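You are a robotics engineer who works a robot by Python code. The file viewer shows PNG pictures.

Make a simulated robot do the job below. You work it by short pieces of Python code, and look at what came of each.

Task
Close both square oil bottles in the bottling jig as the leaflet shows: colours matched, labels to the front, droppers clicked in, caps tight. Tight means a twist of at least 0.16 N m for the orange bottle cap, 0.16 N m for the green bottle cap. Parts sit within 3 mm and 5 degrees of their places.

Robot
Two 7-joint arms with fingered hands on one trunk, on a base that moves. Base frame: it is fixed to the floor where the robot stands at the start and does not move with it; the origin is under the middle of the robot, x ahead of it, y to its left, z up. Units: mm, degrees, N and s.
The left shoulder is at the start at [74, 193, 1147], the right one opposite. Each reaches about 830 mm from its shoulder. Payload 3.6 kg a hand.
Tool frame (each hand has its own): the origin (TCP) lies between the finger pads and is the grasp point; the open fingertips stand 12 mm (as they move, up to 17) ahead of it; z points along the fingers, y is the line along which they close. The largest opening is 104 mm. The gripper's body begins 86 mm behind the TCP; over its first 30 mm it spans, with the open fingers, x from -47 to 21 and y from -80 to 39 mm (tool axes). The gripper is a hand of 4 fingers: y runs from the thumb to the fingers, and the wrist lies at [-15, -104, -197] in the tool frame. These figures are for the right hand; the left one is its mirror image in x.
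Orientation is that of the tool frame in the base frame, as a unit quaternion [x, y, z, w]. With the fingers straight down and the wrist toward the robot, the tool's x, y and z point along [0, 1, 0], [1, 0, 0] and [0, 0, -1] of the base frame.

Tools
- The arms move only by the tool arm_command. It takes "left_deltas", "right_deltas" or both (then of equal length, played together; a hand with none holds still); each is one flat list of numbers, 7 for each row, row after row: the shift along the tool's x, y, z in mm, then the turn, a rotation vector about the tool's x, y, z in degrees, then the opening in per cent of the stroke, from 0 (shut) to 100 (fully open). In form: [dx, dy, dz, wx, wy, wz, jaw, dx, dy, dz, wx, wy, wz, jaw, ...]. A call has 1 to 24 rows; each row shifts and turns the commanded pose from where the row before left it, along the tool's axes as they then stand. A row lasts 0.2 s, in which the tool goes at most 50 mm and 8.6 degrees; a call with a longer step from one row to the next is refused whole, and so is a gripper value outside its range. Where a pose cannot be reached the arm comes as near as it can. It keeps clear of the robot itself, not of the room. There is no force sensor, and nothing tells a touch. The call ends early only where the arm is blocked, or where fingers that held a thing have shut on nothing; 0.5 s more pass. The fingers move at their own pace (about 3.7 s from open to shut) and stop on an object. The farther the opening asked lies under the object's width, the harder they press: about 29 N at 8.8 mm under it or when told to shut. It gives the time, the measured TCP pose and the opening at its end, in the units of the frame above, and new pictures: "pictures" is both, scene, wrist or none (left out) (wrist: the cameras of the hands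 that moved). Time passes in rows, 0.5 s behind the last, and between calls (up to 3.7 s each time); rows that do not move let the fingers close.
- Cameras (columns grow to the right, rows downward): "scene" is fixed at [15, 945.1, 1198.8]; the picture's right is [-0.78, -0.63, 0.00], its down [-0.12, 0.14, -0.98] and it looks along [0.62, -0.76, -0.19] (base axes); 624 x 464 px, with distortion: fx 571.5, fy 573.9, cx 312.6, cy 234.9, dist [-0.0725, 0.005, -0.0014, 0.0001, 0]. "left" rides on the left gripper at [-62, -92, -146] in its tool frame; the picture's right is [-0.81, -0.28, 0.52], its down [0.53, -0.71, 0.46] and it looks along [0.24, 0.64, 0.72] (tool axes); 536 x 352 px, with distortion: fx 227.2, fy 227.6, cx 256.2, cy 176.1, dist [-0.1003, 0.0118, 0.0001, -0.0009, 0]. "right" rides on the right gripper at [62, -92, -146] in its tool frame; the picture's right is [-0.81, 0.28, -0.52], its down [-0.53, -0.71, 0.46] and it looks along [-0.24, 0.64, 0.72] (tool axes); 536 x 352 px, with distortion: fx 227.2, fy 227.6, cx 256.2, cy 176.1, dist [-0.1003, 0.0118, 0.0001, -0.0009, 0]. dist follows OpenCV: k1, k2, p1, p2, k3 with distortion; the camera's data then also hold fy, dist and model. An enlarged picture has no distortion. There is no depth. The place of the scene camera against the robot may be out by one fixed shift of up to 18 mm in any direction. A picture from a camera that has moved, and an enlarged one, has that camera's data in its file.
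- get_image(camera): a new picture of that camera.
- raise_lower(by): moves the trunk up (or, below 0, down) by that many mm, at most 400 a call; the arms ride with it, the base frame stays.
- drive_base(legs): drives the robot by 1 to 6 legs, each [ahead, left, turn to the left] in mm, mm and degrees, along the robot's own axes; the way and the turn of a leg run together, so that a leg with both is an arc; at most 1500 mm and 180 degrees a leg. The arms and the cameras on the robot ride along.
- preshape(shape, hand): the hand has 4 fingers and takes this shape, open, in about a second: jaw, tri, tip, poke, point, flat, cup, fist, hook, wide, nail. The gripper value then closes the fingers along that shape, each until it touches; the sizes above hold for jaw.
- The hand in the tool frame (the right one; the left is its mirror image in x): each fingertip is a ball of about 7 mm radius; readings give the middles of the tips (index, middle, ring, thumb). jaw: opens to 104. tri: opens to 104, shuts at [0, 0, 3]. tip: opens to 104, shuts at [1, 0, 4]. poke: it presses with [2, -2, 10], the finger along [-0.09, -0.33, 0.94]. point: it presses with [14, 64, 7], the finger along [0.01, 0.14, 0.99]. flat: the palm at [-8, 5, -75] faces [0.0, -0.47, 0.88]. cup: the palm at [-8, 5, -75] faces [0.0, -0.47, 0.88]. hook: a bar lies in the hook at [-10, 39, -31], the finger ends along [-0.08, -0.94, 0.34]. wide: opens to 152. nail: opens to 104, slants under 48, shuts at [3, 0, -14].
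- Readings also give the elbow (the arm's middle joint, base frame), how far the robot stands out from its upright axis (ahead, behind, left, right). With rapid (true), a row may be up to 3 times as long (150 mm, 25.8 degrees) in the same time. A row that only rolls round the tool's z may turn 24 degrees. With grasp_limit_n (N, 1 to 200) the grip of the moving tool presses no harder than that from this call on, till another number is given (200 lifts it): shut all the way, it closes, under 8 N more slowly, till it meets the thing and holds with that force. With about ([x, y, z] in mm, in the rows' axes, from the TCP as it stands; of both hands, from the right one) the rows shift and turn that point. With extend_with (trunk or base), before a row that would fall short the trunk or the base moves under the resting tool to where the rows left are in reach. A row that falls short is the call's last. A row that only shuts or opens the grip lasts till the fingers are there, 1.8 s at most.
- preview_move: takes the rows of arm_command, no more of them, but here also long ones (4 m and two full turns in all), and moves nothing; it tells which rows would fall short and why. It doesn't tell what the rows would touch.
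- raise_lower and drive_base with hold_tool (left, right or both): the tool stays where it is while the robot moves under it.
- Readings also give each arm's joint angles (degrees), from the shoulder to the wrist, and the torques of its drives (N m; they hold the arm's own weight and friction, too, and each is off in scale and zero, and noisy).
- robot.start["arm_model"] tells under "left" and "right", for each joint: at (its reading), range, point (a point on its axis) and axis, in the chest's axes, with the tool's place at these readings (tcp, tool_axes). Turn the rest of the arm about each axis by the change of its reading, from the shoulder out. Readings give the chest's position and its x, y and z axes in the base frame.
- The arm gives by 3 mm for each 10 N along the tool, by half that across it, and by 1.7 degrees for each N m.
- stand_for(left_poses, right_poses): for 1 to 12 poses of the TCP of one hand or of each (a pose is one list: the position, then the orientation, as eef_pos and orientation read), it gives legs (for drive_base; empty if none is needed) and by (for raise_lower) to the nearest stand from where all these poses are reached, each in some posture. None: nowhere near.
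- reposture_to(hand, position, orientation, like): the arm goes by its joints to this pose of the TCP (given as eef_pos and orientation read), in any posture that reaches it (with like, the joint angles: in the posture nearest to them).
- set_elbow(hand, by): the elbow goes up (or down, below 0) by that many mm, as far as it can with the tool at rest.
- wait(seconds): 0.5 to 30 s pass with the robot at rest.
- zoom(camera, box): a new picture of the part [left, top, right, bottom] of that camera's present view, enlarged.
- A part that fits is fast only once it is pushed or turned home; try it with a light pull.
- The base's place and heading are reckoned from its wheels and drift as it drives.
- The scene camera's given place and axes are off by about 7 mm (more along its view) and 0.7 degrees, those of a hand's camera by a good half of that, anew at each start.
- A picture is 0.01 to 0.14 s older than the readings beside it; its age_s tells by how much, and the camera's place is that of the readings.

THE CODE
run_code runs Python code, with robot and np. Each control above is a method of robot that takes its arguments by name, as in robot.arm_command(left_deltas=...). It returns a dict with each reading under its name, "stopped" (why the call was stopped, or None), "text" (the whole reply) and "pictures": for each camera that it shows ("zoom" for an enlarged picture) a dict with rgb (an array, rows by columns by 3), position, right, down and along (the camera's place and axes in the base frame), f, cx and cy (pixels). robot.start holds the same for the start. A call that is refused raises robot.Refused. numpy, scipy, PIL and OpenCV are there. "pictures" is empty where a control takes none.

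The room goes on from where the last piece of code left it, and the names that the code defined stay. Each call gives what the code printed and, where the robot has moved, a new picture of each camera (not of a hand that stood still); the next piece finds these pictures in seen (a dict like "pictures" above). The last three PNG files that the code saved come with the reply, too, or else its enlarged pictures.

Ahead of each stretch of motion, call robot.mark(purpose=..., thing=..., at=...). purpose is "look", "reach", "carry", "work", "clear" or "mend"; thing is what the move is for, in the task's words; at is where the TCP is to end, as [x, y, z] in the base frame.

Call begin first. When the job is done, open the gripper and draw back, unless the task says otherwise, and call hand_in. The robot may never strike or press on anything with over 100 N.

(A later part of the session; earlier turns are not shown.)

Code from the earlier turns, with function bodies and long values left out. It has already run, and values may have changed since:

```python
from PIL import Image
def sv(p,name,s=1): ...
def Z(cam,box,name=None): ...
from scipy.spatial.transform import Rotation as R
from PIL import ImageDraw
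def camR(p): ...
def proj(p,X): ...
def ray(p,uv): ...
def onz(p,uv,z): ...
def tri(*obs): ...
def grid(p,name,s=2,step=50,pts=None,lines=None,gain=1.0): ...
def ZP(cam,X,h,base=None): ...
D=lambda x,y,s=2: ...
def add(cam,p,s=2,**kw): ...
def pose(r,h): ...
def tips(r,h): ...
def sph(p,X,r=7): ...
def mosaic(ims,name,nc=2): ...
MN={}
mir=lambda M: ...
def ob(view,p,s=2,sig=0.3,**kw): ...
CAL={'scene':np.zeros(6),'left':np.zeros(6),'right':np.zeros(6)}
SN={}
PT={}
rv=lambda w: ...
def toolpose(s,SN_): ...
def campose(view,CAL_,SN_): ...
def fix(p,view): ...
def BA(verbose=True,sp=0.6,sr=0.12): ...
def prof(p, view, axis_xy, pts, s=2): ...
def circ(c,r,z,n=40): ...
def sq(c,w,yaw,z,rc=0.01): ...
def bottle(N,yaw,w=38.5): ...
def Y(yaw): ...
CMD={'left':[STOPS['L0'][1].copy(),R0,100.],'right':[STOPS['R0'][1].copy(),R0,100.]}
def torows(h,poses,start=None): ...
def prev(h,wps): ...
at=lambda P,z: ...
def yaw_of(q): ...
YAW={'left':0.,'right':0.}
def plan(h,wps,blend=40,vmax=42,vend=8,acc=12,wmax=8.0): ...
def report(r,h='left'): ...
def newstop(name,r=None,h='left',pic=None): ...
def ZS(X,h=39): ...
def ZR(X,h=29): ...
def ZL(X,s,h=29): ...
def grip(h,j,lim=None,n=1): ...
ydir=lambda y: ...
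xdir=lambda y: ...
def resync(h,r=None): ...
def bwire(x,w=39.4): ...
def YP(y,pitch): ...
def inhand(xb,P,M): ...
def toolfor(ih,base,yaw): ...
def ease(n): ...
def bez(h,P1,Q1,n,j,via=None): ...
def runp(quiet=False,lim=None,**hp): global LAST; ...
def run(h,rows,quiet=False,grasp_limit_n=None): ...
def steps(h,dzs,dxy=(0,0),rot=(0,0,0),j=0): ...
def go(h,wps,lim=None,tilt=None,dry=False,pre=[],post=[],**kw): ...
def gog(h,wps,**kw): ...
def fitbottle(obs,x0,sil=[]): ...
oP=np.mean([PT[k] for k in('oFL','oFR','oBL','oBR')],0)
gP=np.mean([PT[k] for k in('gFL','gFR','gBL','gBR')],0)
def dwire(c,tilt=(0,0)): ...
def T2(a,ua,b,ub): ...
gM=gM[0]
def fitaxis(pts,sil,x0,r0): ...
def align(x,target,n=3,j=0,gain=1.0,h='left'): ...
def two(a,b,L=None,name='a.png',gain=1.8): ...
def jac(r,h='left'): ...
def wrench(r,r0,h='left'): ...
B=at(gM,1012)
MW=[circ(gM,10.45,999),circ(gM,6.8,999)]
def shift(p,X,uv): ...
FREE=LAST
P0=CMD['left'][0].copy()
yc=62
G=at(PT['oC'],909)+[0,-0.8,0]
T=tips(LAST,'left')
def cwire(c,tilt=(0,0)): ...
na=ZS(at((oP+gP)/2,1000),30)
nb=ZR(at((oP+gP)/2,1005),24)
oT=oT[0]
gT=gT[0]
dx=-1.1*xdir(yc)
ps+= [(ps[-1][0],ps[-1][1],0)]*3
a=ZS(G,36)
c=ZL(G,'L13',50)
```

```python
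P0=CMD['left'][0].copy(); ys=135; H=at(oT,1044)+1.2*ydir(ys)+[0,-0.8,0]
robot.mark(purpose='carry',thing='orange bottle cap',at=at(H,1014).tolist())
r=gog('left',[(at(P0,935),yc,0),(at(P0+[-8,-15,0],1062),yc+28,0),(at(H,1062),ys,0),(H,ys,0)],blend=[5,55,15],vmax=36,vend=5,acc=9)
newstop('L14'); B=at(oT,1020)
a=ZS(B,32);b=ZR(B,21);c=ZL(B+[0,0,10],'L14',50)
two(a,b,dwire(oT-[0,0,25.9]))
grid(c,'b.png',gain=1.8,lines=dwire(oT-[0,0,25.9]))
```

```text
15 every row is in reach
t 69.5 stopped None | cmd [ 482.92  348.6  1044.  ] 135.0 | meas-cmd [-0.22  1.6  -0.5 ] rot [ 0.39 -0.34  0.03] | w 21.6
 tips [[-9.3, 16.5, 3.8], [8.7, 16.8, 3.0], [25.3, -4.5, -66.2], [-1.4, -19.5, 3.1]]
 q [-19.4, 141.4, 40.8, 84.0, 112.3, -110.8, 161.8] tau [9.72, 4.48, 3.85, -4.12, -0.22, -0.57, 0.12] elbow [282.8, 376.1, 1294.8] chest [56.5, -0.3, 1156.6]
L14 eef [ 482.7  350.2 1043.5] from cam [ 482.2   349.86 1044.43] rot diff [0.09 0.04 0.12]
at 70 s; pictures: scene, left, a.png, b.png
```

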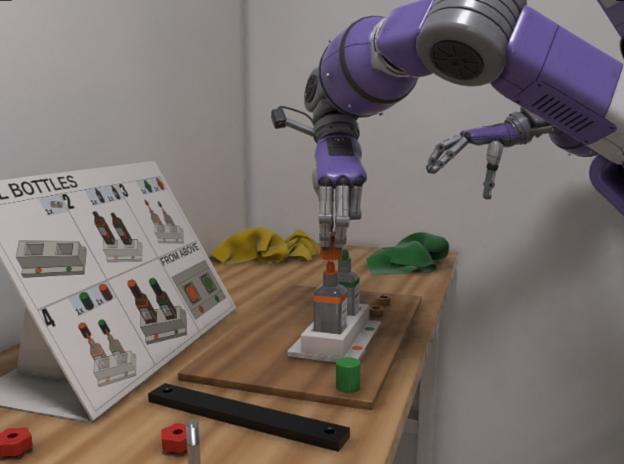

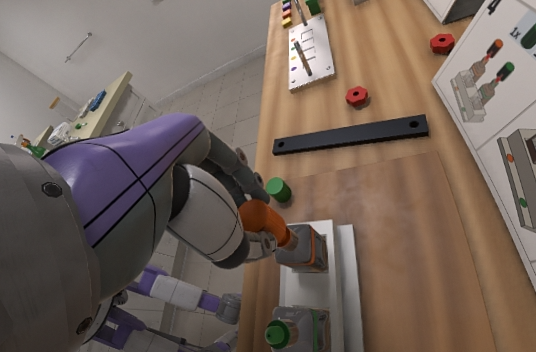

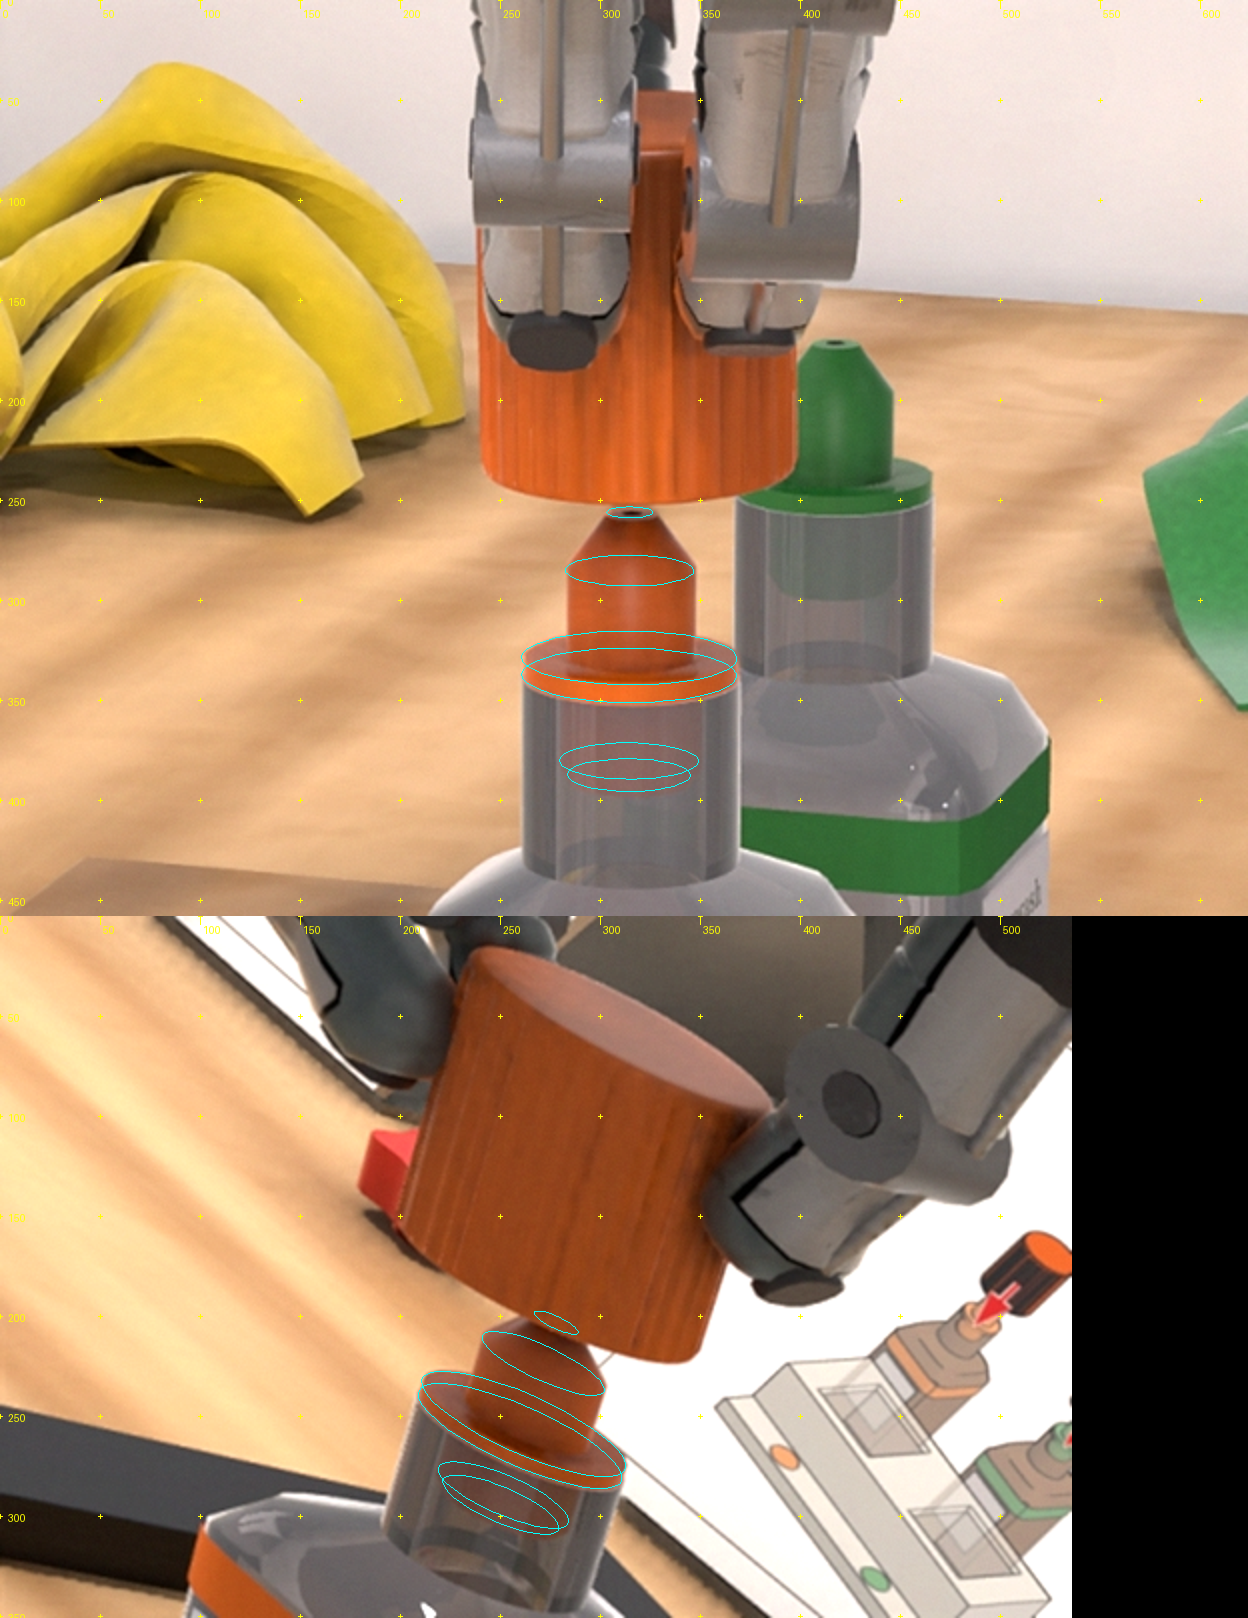

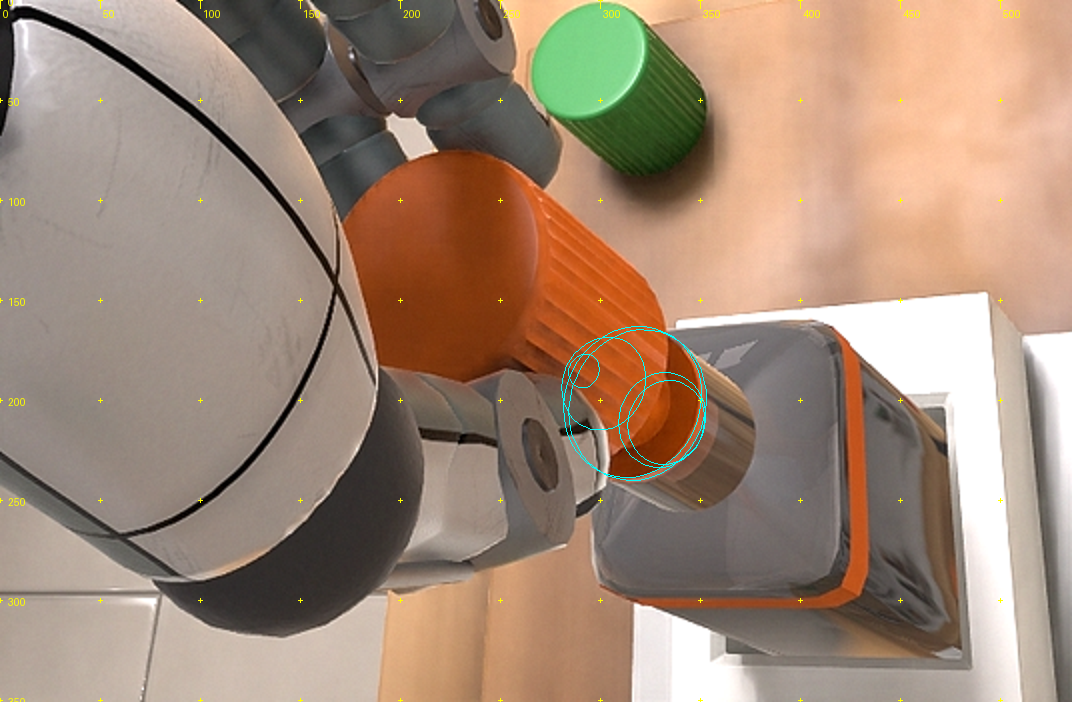

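```python
xc=fitaxis([(a,(638,121),33.5),(b,(622,115),33.5)],[(a,[(479,240),(481,460),(797,370),(797,462)]),(b,[(453,94),(397,299),(727,359),(702,432)])],at(oT,1019),15)
print('off',xc[:3]-oT)
two(a,b,cwire(xc[:3],xc[3:5]))
P,M=toolpose('L14',SN); print('in tool',M.T@(xc[:3]-P),M.T@rv([xc[3],xc[4],0])[:,2])
```

```text
base [ 482.6   348.74 1019.54] tilt [-0.7  -0.39] r 15.05 maxres 0.35
off [-1.17  0.19  4.38]
in tool [ 1.03 -1.05 24.41] [-0.01  0.01 -1.  ]
at 70 s; pictures: a.png
```

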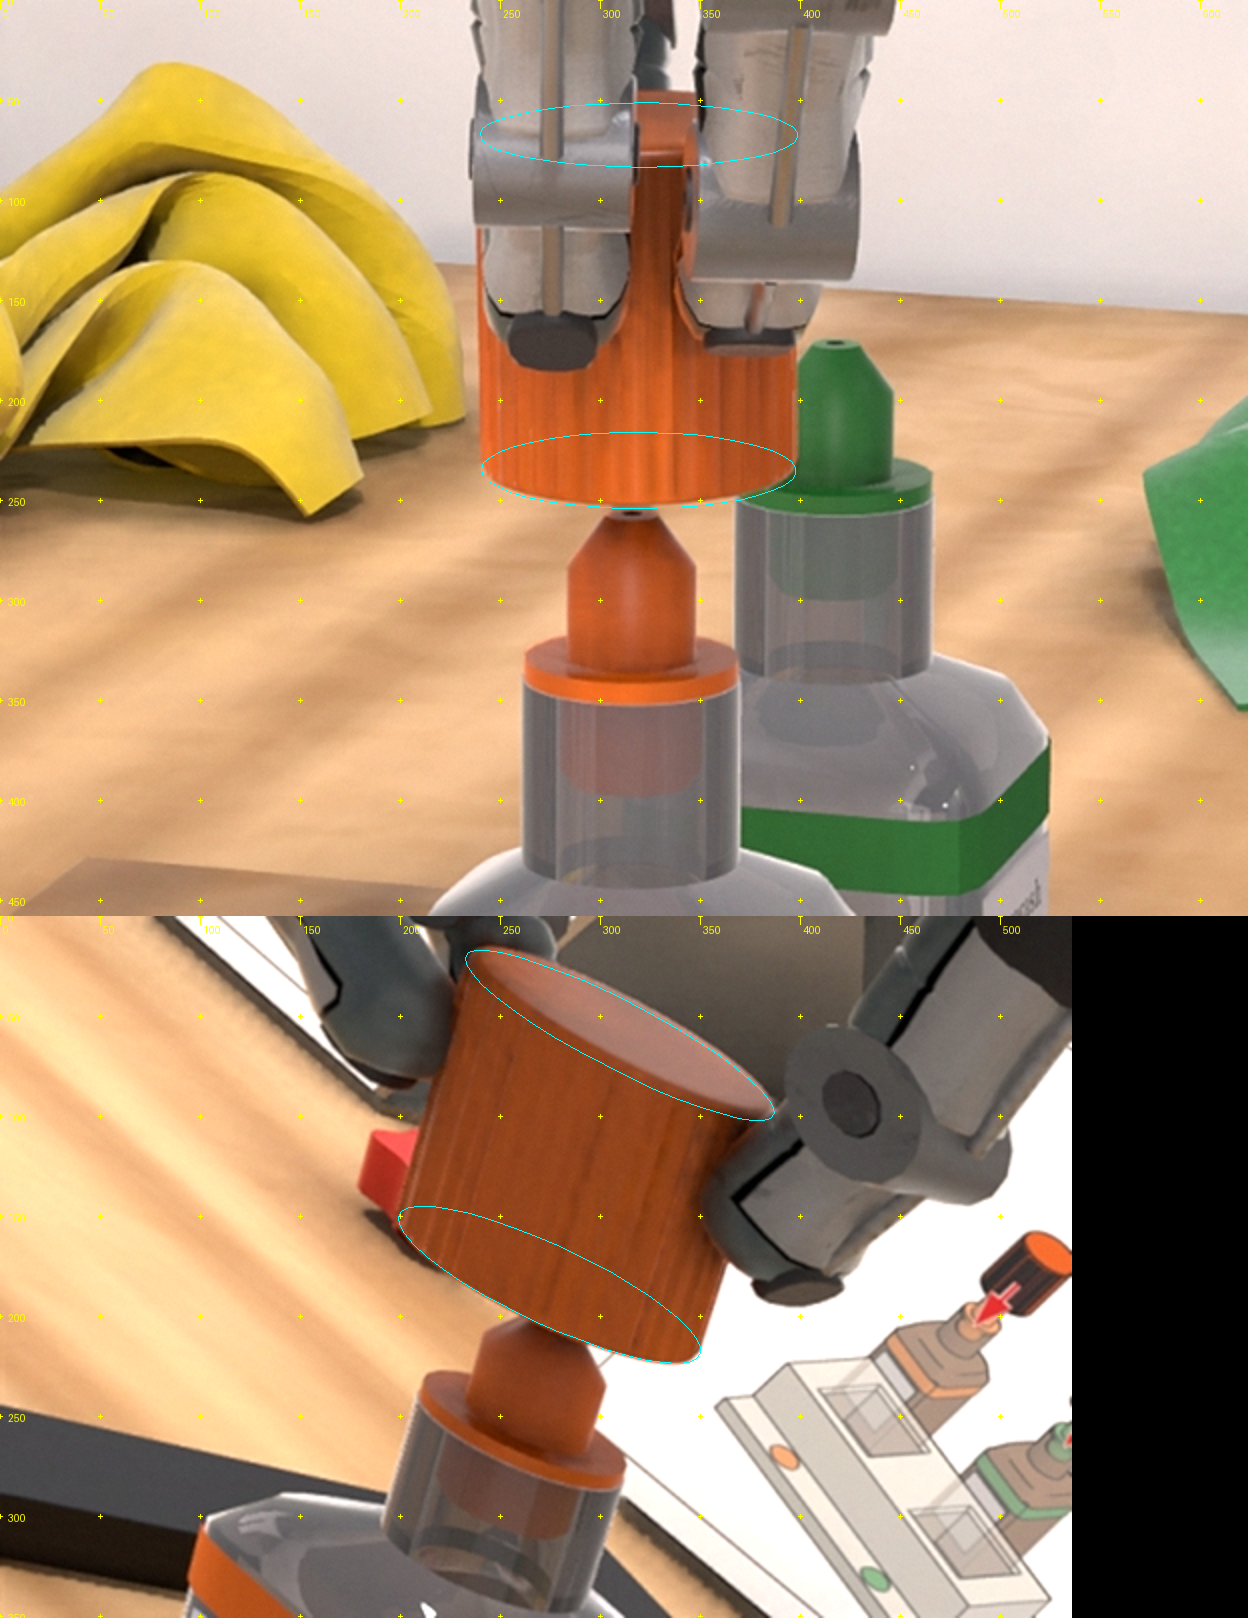

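```python
FREE=LAST
r=runp(left=steps('left',[-3,-6,-5,-3,-2,-2,-2.5,-2.5,-2,-1.5],(1.15,-0.4),(0.5,0.3,0))); wrench(LAST,FREE)
B=at(oT,1005)
a=ZS(B,32);b=ZR(B,21)
two(a,b,cwire(at(oT,990)))
```

```text
t 71.9 stopped None | cmd [ 484.07  348.2  1014.5 ] 135.0 | meas-cmd [-1.57  2.2   1.3 ] rot [ 0.33 -0.2   0.03] | w 21.7
 tips [[-9.3, 16.5, 3.8], [8.7, 16.8, 3.0], [25.3, -4.5, -66.2], [-1.4, -19.5, 3.1]]
 q [-22.1, 141.5, 39.9, 85.0, 111.5, -107.7, 163.4] tau [8.9, 3.92, 2.91, -3.58, -0.06, -0.58, 0.07] elbow [291.1, 370.4, 1288.1] chest [56.4, -0.4, 1156.6]
force on hand [ 1.39 -0.66  2.62] moment [0.02 0.02 0.03] +- [0.52 0.41 0.49 0.08 0.09 0.06]
at 72 s; pictures: scene, left, a.png
```

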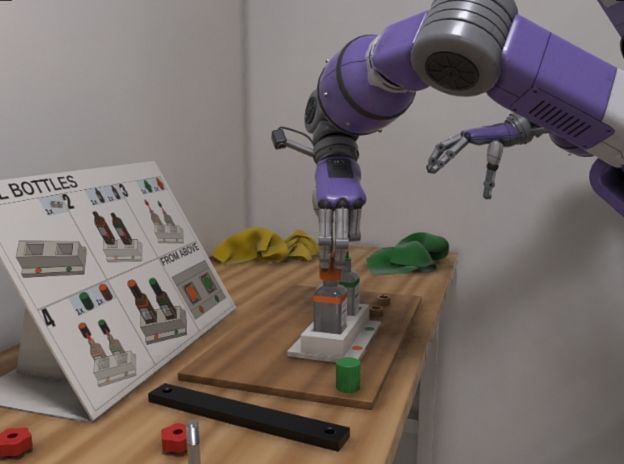

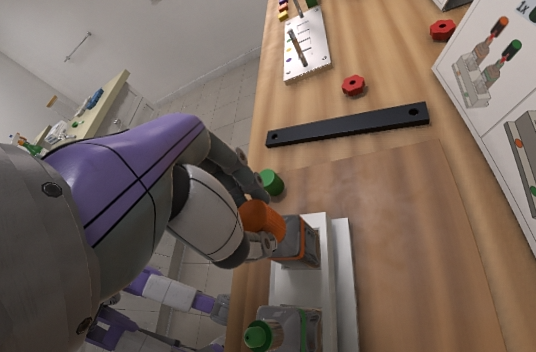

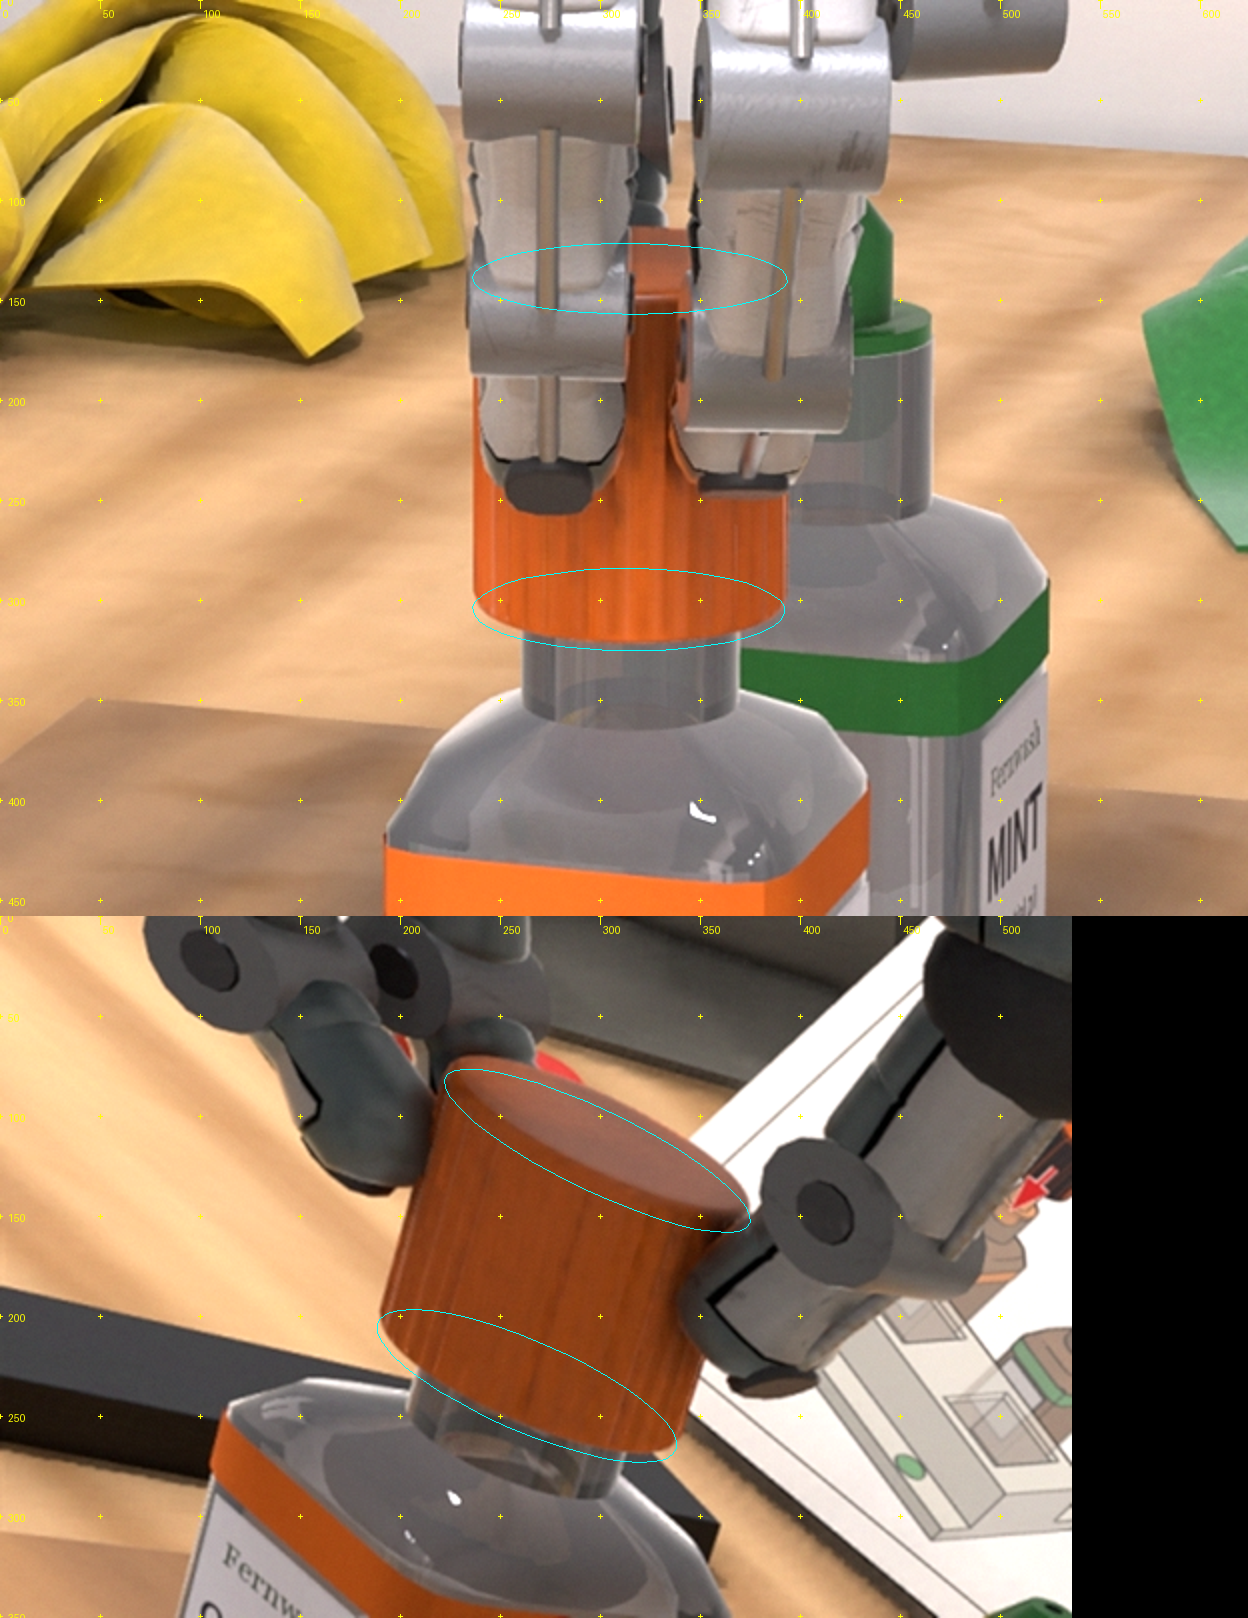

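```python
def screw(deg,dz,off=(0.4,-1.0),step=8.0,j=0,dz0=0,h='left',dxy=(0,0)):
    p,q,_=CMD[h]; c=p+q.apply([off[0],off[1],0]); n=int(np.ceil(abs(deg)/step)); out=[]
    if dz0: out.append((p+[0,0,dz0],q,j))
    for i in range(1,n+1):
        Rz=R.from_euler('z',deg*i/n,degrees=True); out.append((c+Rz.apply(p-c)+[dxy[0]*i/n,dxy[1]*i/n,dz0+dz*i/n],Rz*q,j))
    return out
from scipy.ndimage import map_coordinates, gaussian_filter1d
def samp(p,X):
    uv=proj(p,X.reshape(-1,3)); return np.stack([map_coordinates(p['rgb'][...,k].astype(float),[uv[:,1],uv[:,0]],order=1) for k in range(3)],-1).reshape(*X.shape[:-1],3)
def unwrap(p,c,zs,half=70,r=15):
    az=np.degrees(np.arctan2(*(p['position']-c)[1::-1])); th=np.round(az)+np.arange(-half,half+.1,0.5); T_,Zz=np.meshgrid(np.radians(th),zs)
    return th,samp(p,np.stack([c[0]+r*np.cos(T_),c[1]+r*np.sin(T_),Zz],-1))
def capz(p,c):
    zs=np.arange(980,996,0.05); th,U=unwrap(p,c,zs,20); U=U.mean(1); s=(U.max(1)-U.min(1))/U.max(1)
    return zs[np.argmax(gaussian_filter1d(s,4,order=1))]
HIST=[]
def status(c,name='a.png'):
    B=at(c,1000); a=ZS(B,32); b=ZR(B,21); z=capz(a,c); print('cap bottom z',z.round(2),'yaw',round(YAW['left'],1))
    j=ZS(at((oP+gP)/2,935),62); w=robot.zoom(camera='left',box=[215,185,315,251])['pictures']['zoom']
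    HIST.append(dict(yaw=YAW['left'],z=z,a=a,b=b,j=j,w=w,r=LAST))
    JW=[np.array([PT[k] for k in('FL','FR','BR','BL','FL')]),np.array([PT['FL'],PT['bFL'],PT['bFR'],PT['FR']])]
    mosaic([grid(a,None,s=1,step=0,gain=1.8,lines=cwire(at(c,z))[:1]),grid(j,None,s=1,step=0,gain=1.5,lines=JW),grid(b,None,s=1,step=0,gain=1.8),grid(w,None,s=1,step=0,gain=2)],name)
robot.mark(purpose='work',thing='orange bottle cap',at=(CMD['left'][0]-[0,0,6]).tolist())
status(oT)
r=runp(left=screw(-120,-1.2,dz0=-2)); status(oT)
```

```text
cap bottom z 990.7 yaw 135.0
t 75.5 stopped None | cmd [ 485.57  347.08 1011.3 ] 15.0 | meas-cmd [-1.17  1.22  3.9 ] rot [ 0.25 -0.77  0.12] | w 21.7
 tips [[-9.3, 16.5, 3.8], [8.7, 16.8, 3.0], [25.3, -4.5, -66.2], [-0.6, -19.7, 3.1]]
 q [2.7, 102.8, 32.8, 122.8, 69.5, -67.1, 61.5] tau [5.06, 7.23, 3.64, -1.57, 0.05, 0.25, 0.0] elbow [134.9, 492.8, 1211.6] chest [55.7, -0.6, 1157.1]
cap bottom z 989.8 yaw 15.0
at 76 s; pictures: scene, left, a.png
```

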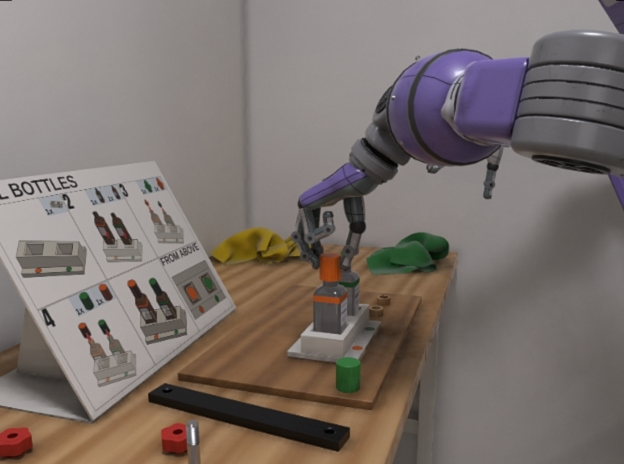

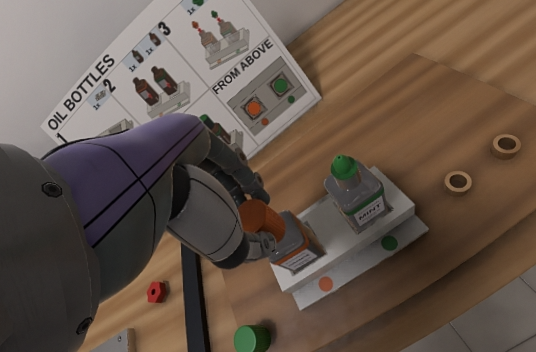

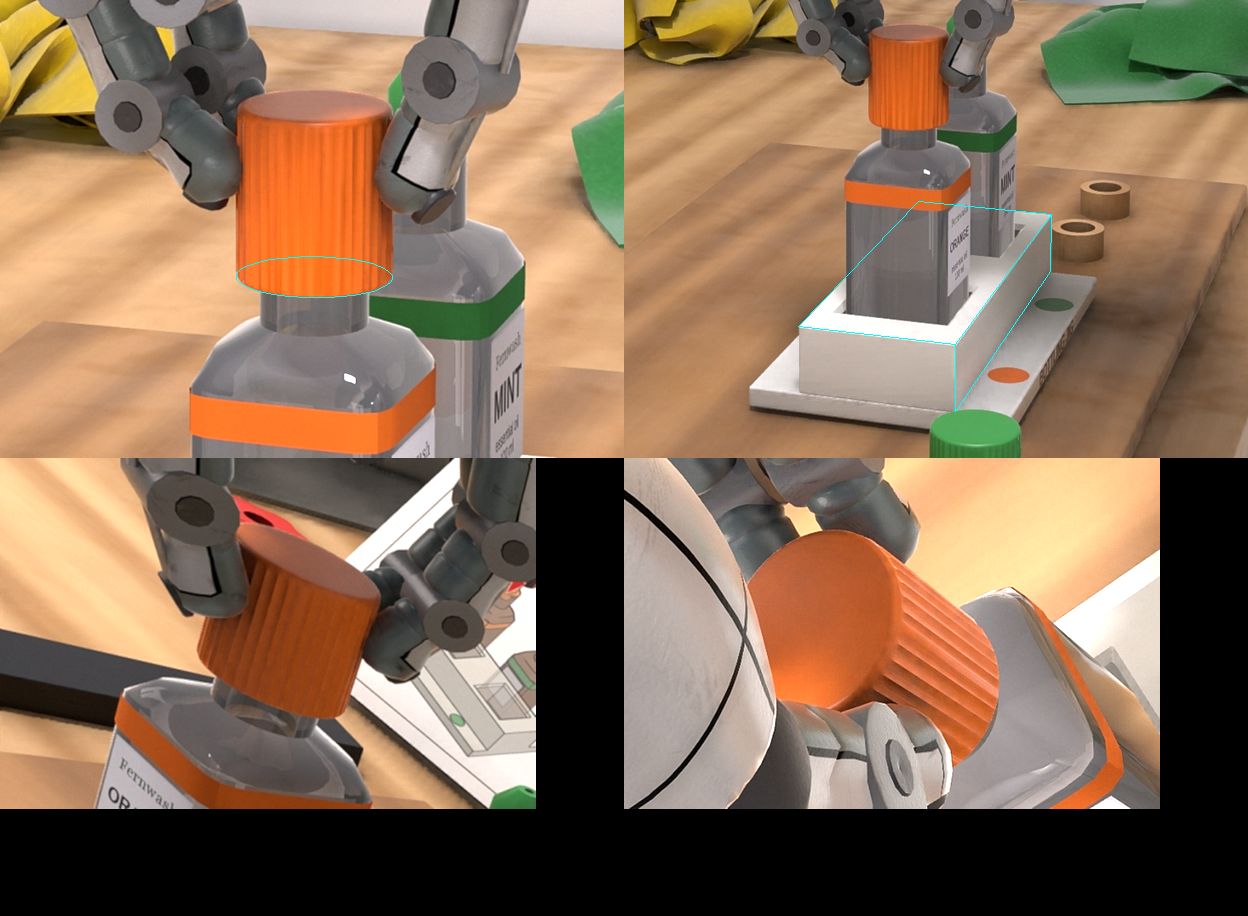

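```python
r=runp(left=screw(-120,-1.2)); status(oT)
```

```text
t 78.9 stopped None | cmd [ 483.85  346.35 1010.1 ] -105.0 | meas-cmd [-1.45  1.45  2.5 ] rot [-0.06 -0.21  0.41] | w 23.1
 tips [[-9.0, 16.0, 3.8], [8.7, 16.8, 3.0], [25.3, -4.5, -66.2], [-0.6, -19.7, 3.1]]
 q [-26.2, 121.6, 46.6, 71.8, 147.6, -90.1, -101.4] tau [7.66, 4.7, 3.47, -1.36, 0.31, -0.13, 0.1] elbow [235.8, 449.5, 1234.4] chest [56.0, -0.8, 1157.1]
cap bottom z 989.1 yaw -105.0
at 79 s; pictures: scene, left, a.png
```

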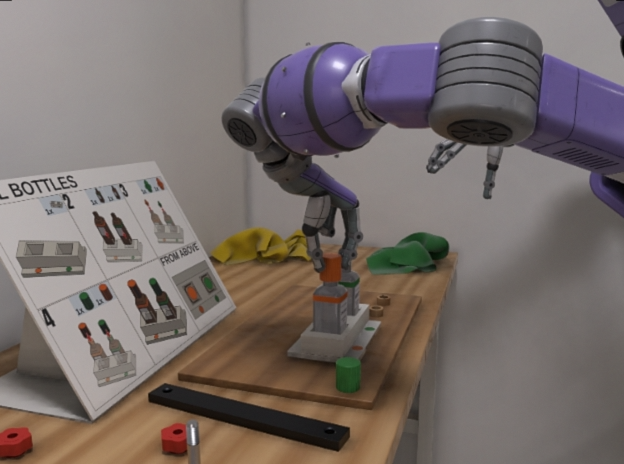

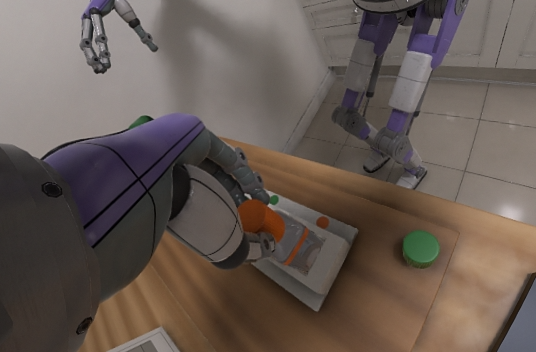

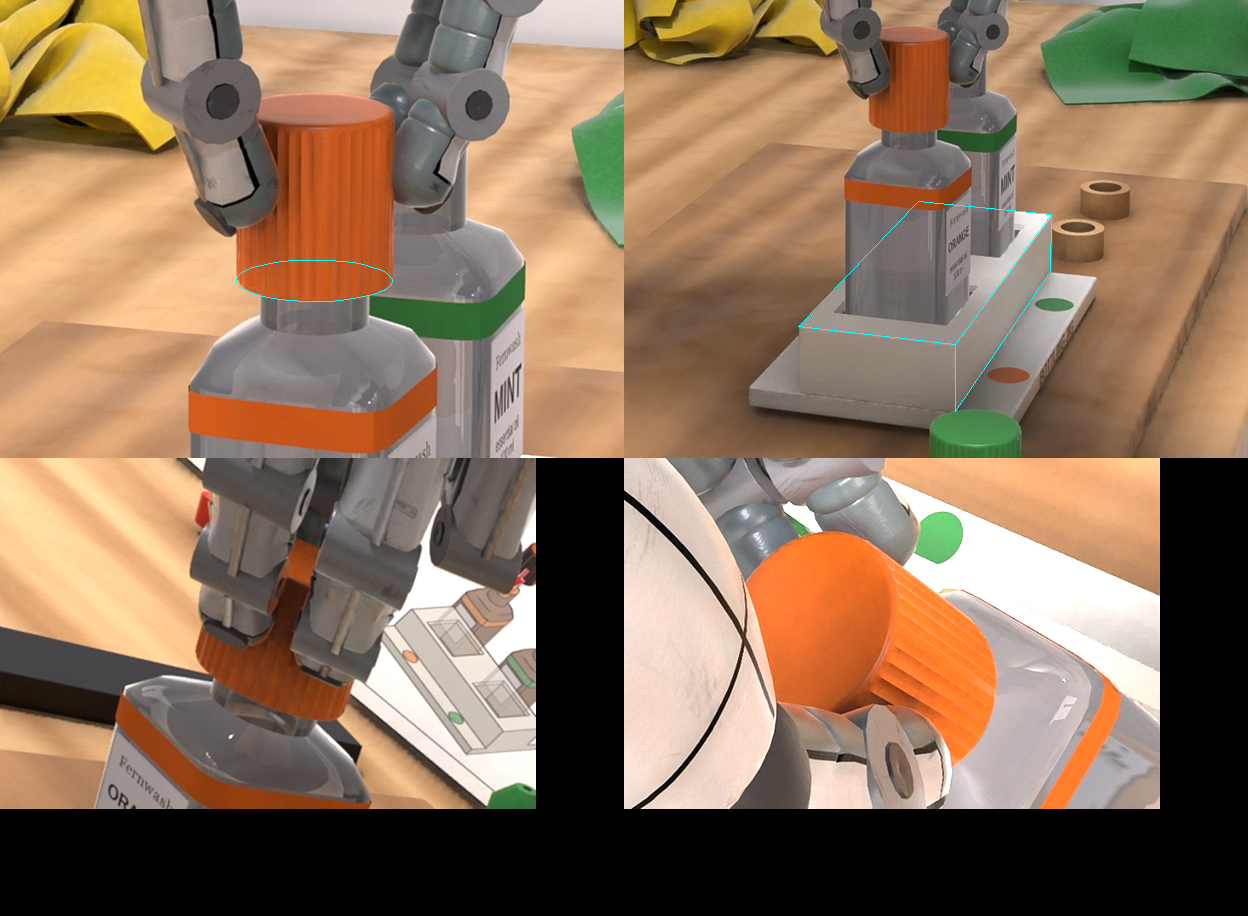

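```python
print(robot.preview_move(left_deltas=torows('left',screw(-80,-0.6)))['text'].split('\n')[0])
r=runp(left=screw(-40,-0.4)); status(oT)
```

```text
every row is in reach
t 80.3 stopped None | cmd [ 483.45  346.96 1009.7 ] -145.0 | meas-cmd [-1.05  1.34  3.1 ] rot [-0.15 -0.49  0.08] | w 22.7
 tips [[-9.0, 16.0, 3.8], [8.7, 16.8, 3.0], [25.3, -4.5, -66.2], [-0.4, -19.4, 2.9]]
 q [-33.7, 133.4, 50.5, 61.1, 140.8, -110.1, -135.6] tau [8.38, 4.1, 2.79, -2.33, -0.01, -0.34, 0.02] elbow [287.9, 403.3, 1233.3] chest [55.9, -0.8, 1157.1]
cap bottom z 988.65 yaw -145.0
at 80 s; pictures: scene, left, a.png
```

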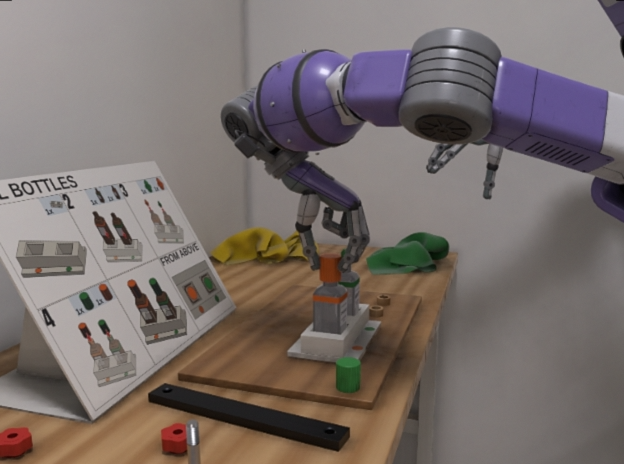

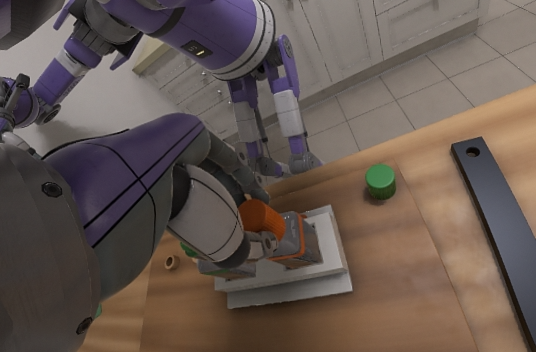

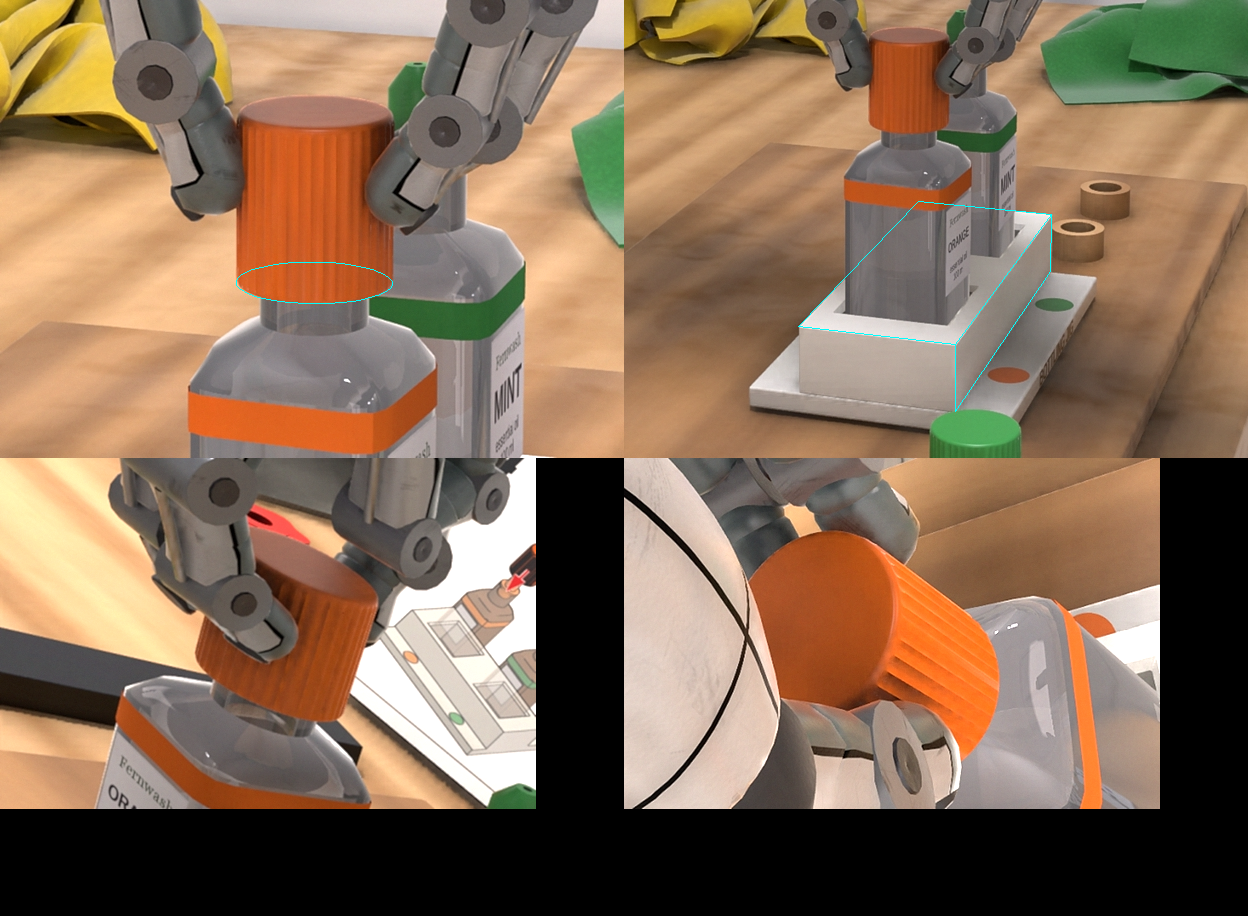

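```python
def toolcam(p):
    q=dict(p); c=CAL['left']; q['position']=MN['left'][0]+c[:3]; q['right'],q['down'],q['along']=(rv(c[3:])@MN['left'][1]).T; return q
def strips(Hs,c,name='b.png'):
    ims=[]
    for h in Hs:
        th,U=unwrap(toolcam(h['w']),np.array([0.5,-0.8,0]),np.arange(-8,24,0.25),75); g=U[...,0]*.5+U[...,1]
        g=g/gaussian_filter1d(g,20,axis=1); A=np.clip(128+(g-1)*900,0,255)
        th,U=unwrap(h['a'],c,h['z']+np.arange(32,0,-0.25),75); g=U[...,0]*.5+U[...,1]
        g=g/gaussian_filter1d(g,20,axis=1); B_=np.clip(128+(g-1)*1200,0,255)
        im=Image.fromarray(np.hstack([A,np.zeros((len(A),4)),B_]).astype(np.uint8)); im=im.resize((im.width*2,im.height*2),Image.BICUBIC).convert('RGB')
        ImageDraw.Draw(im).text((4,4),'%.0f'%h['yaw'],fill=(255,255,0)); ims.append(im)
    mosaic(ims,name,1)
strips(HIST,oT)
```

```text
at 80 s; pictures: b.png
```

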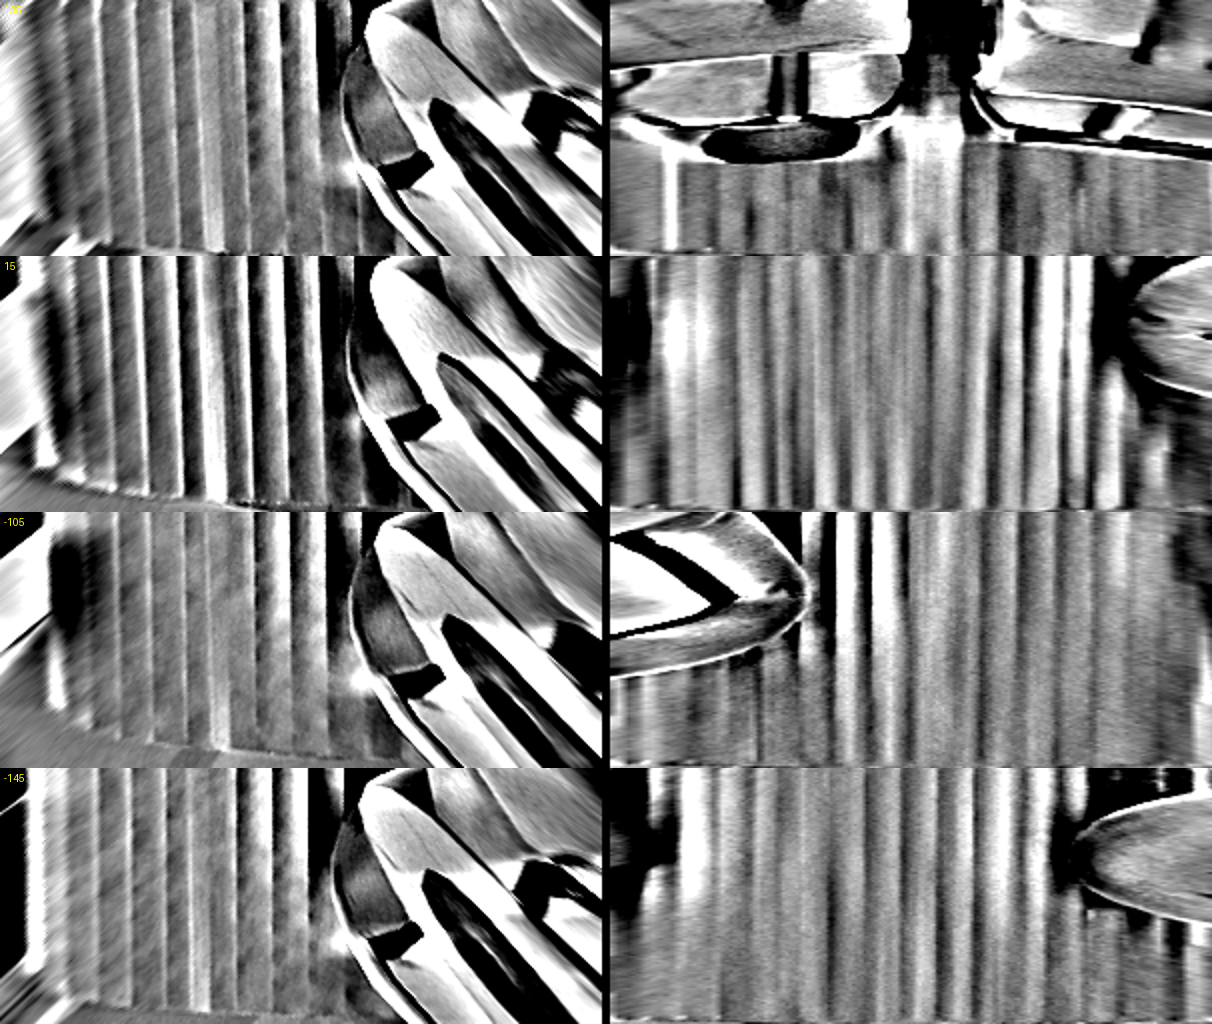

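```python
r=runp(left=screw(-16,-0.3,step=5.4)); status(oT); wrench(LAST,HIST[-2]['r']); strips(HIST[-3:],oT)
```

```text
t 81.4 stopped None | cmd [ 483.42  347.26 1009.4 ] -161.0 | meas-cmd [-1.42  1.34  3.3 ] rot [ 0.35 -0.37  0.38] | w 22.4
 tips [[-9.0, 16.0, 3.8], [9.4, 16.7, 3.5], [25.3, -4.5, -66.2], [0.1, -19.6, 3.0]]
 q [-34.3, 136.4, 51.0, 61.7, 134.7, -114.3, -148.1] tau [8.59, 3.58, 2.45, -1.85, 0.12, -0.2, 0.08] elbow [300.1, 389.7, 1237.4] chest [56.0, -0.9, 1157.1]
cap bottom z 988.6 yaw -161.0
force on hand [0.65 0.64 1.19] moment [ 0.01  0.06 -0.12] +- [0.58 0.39 0.51 0.07 0.1  0.05]
at 81 s; pictures: scene, left, a.png, b.png
```

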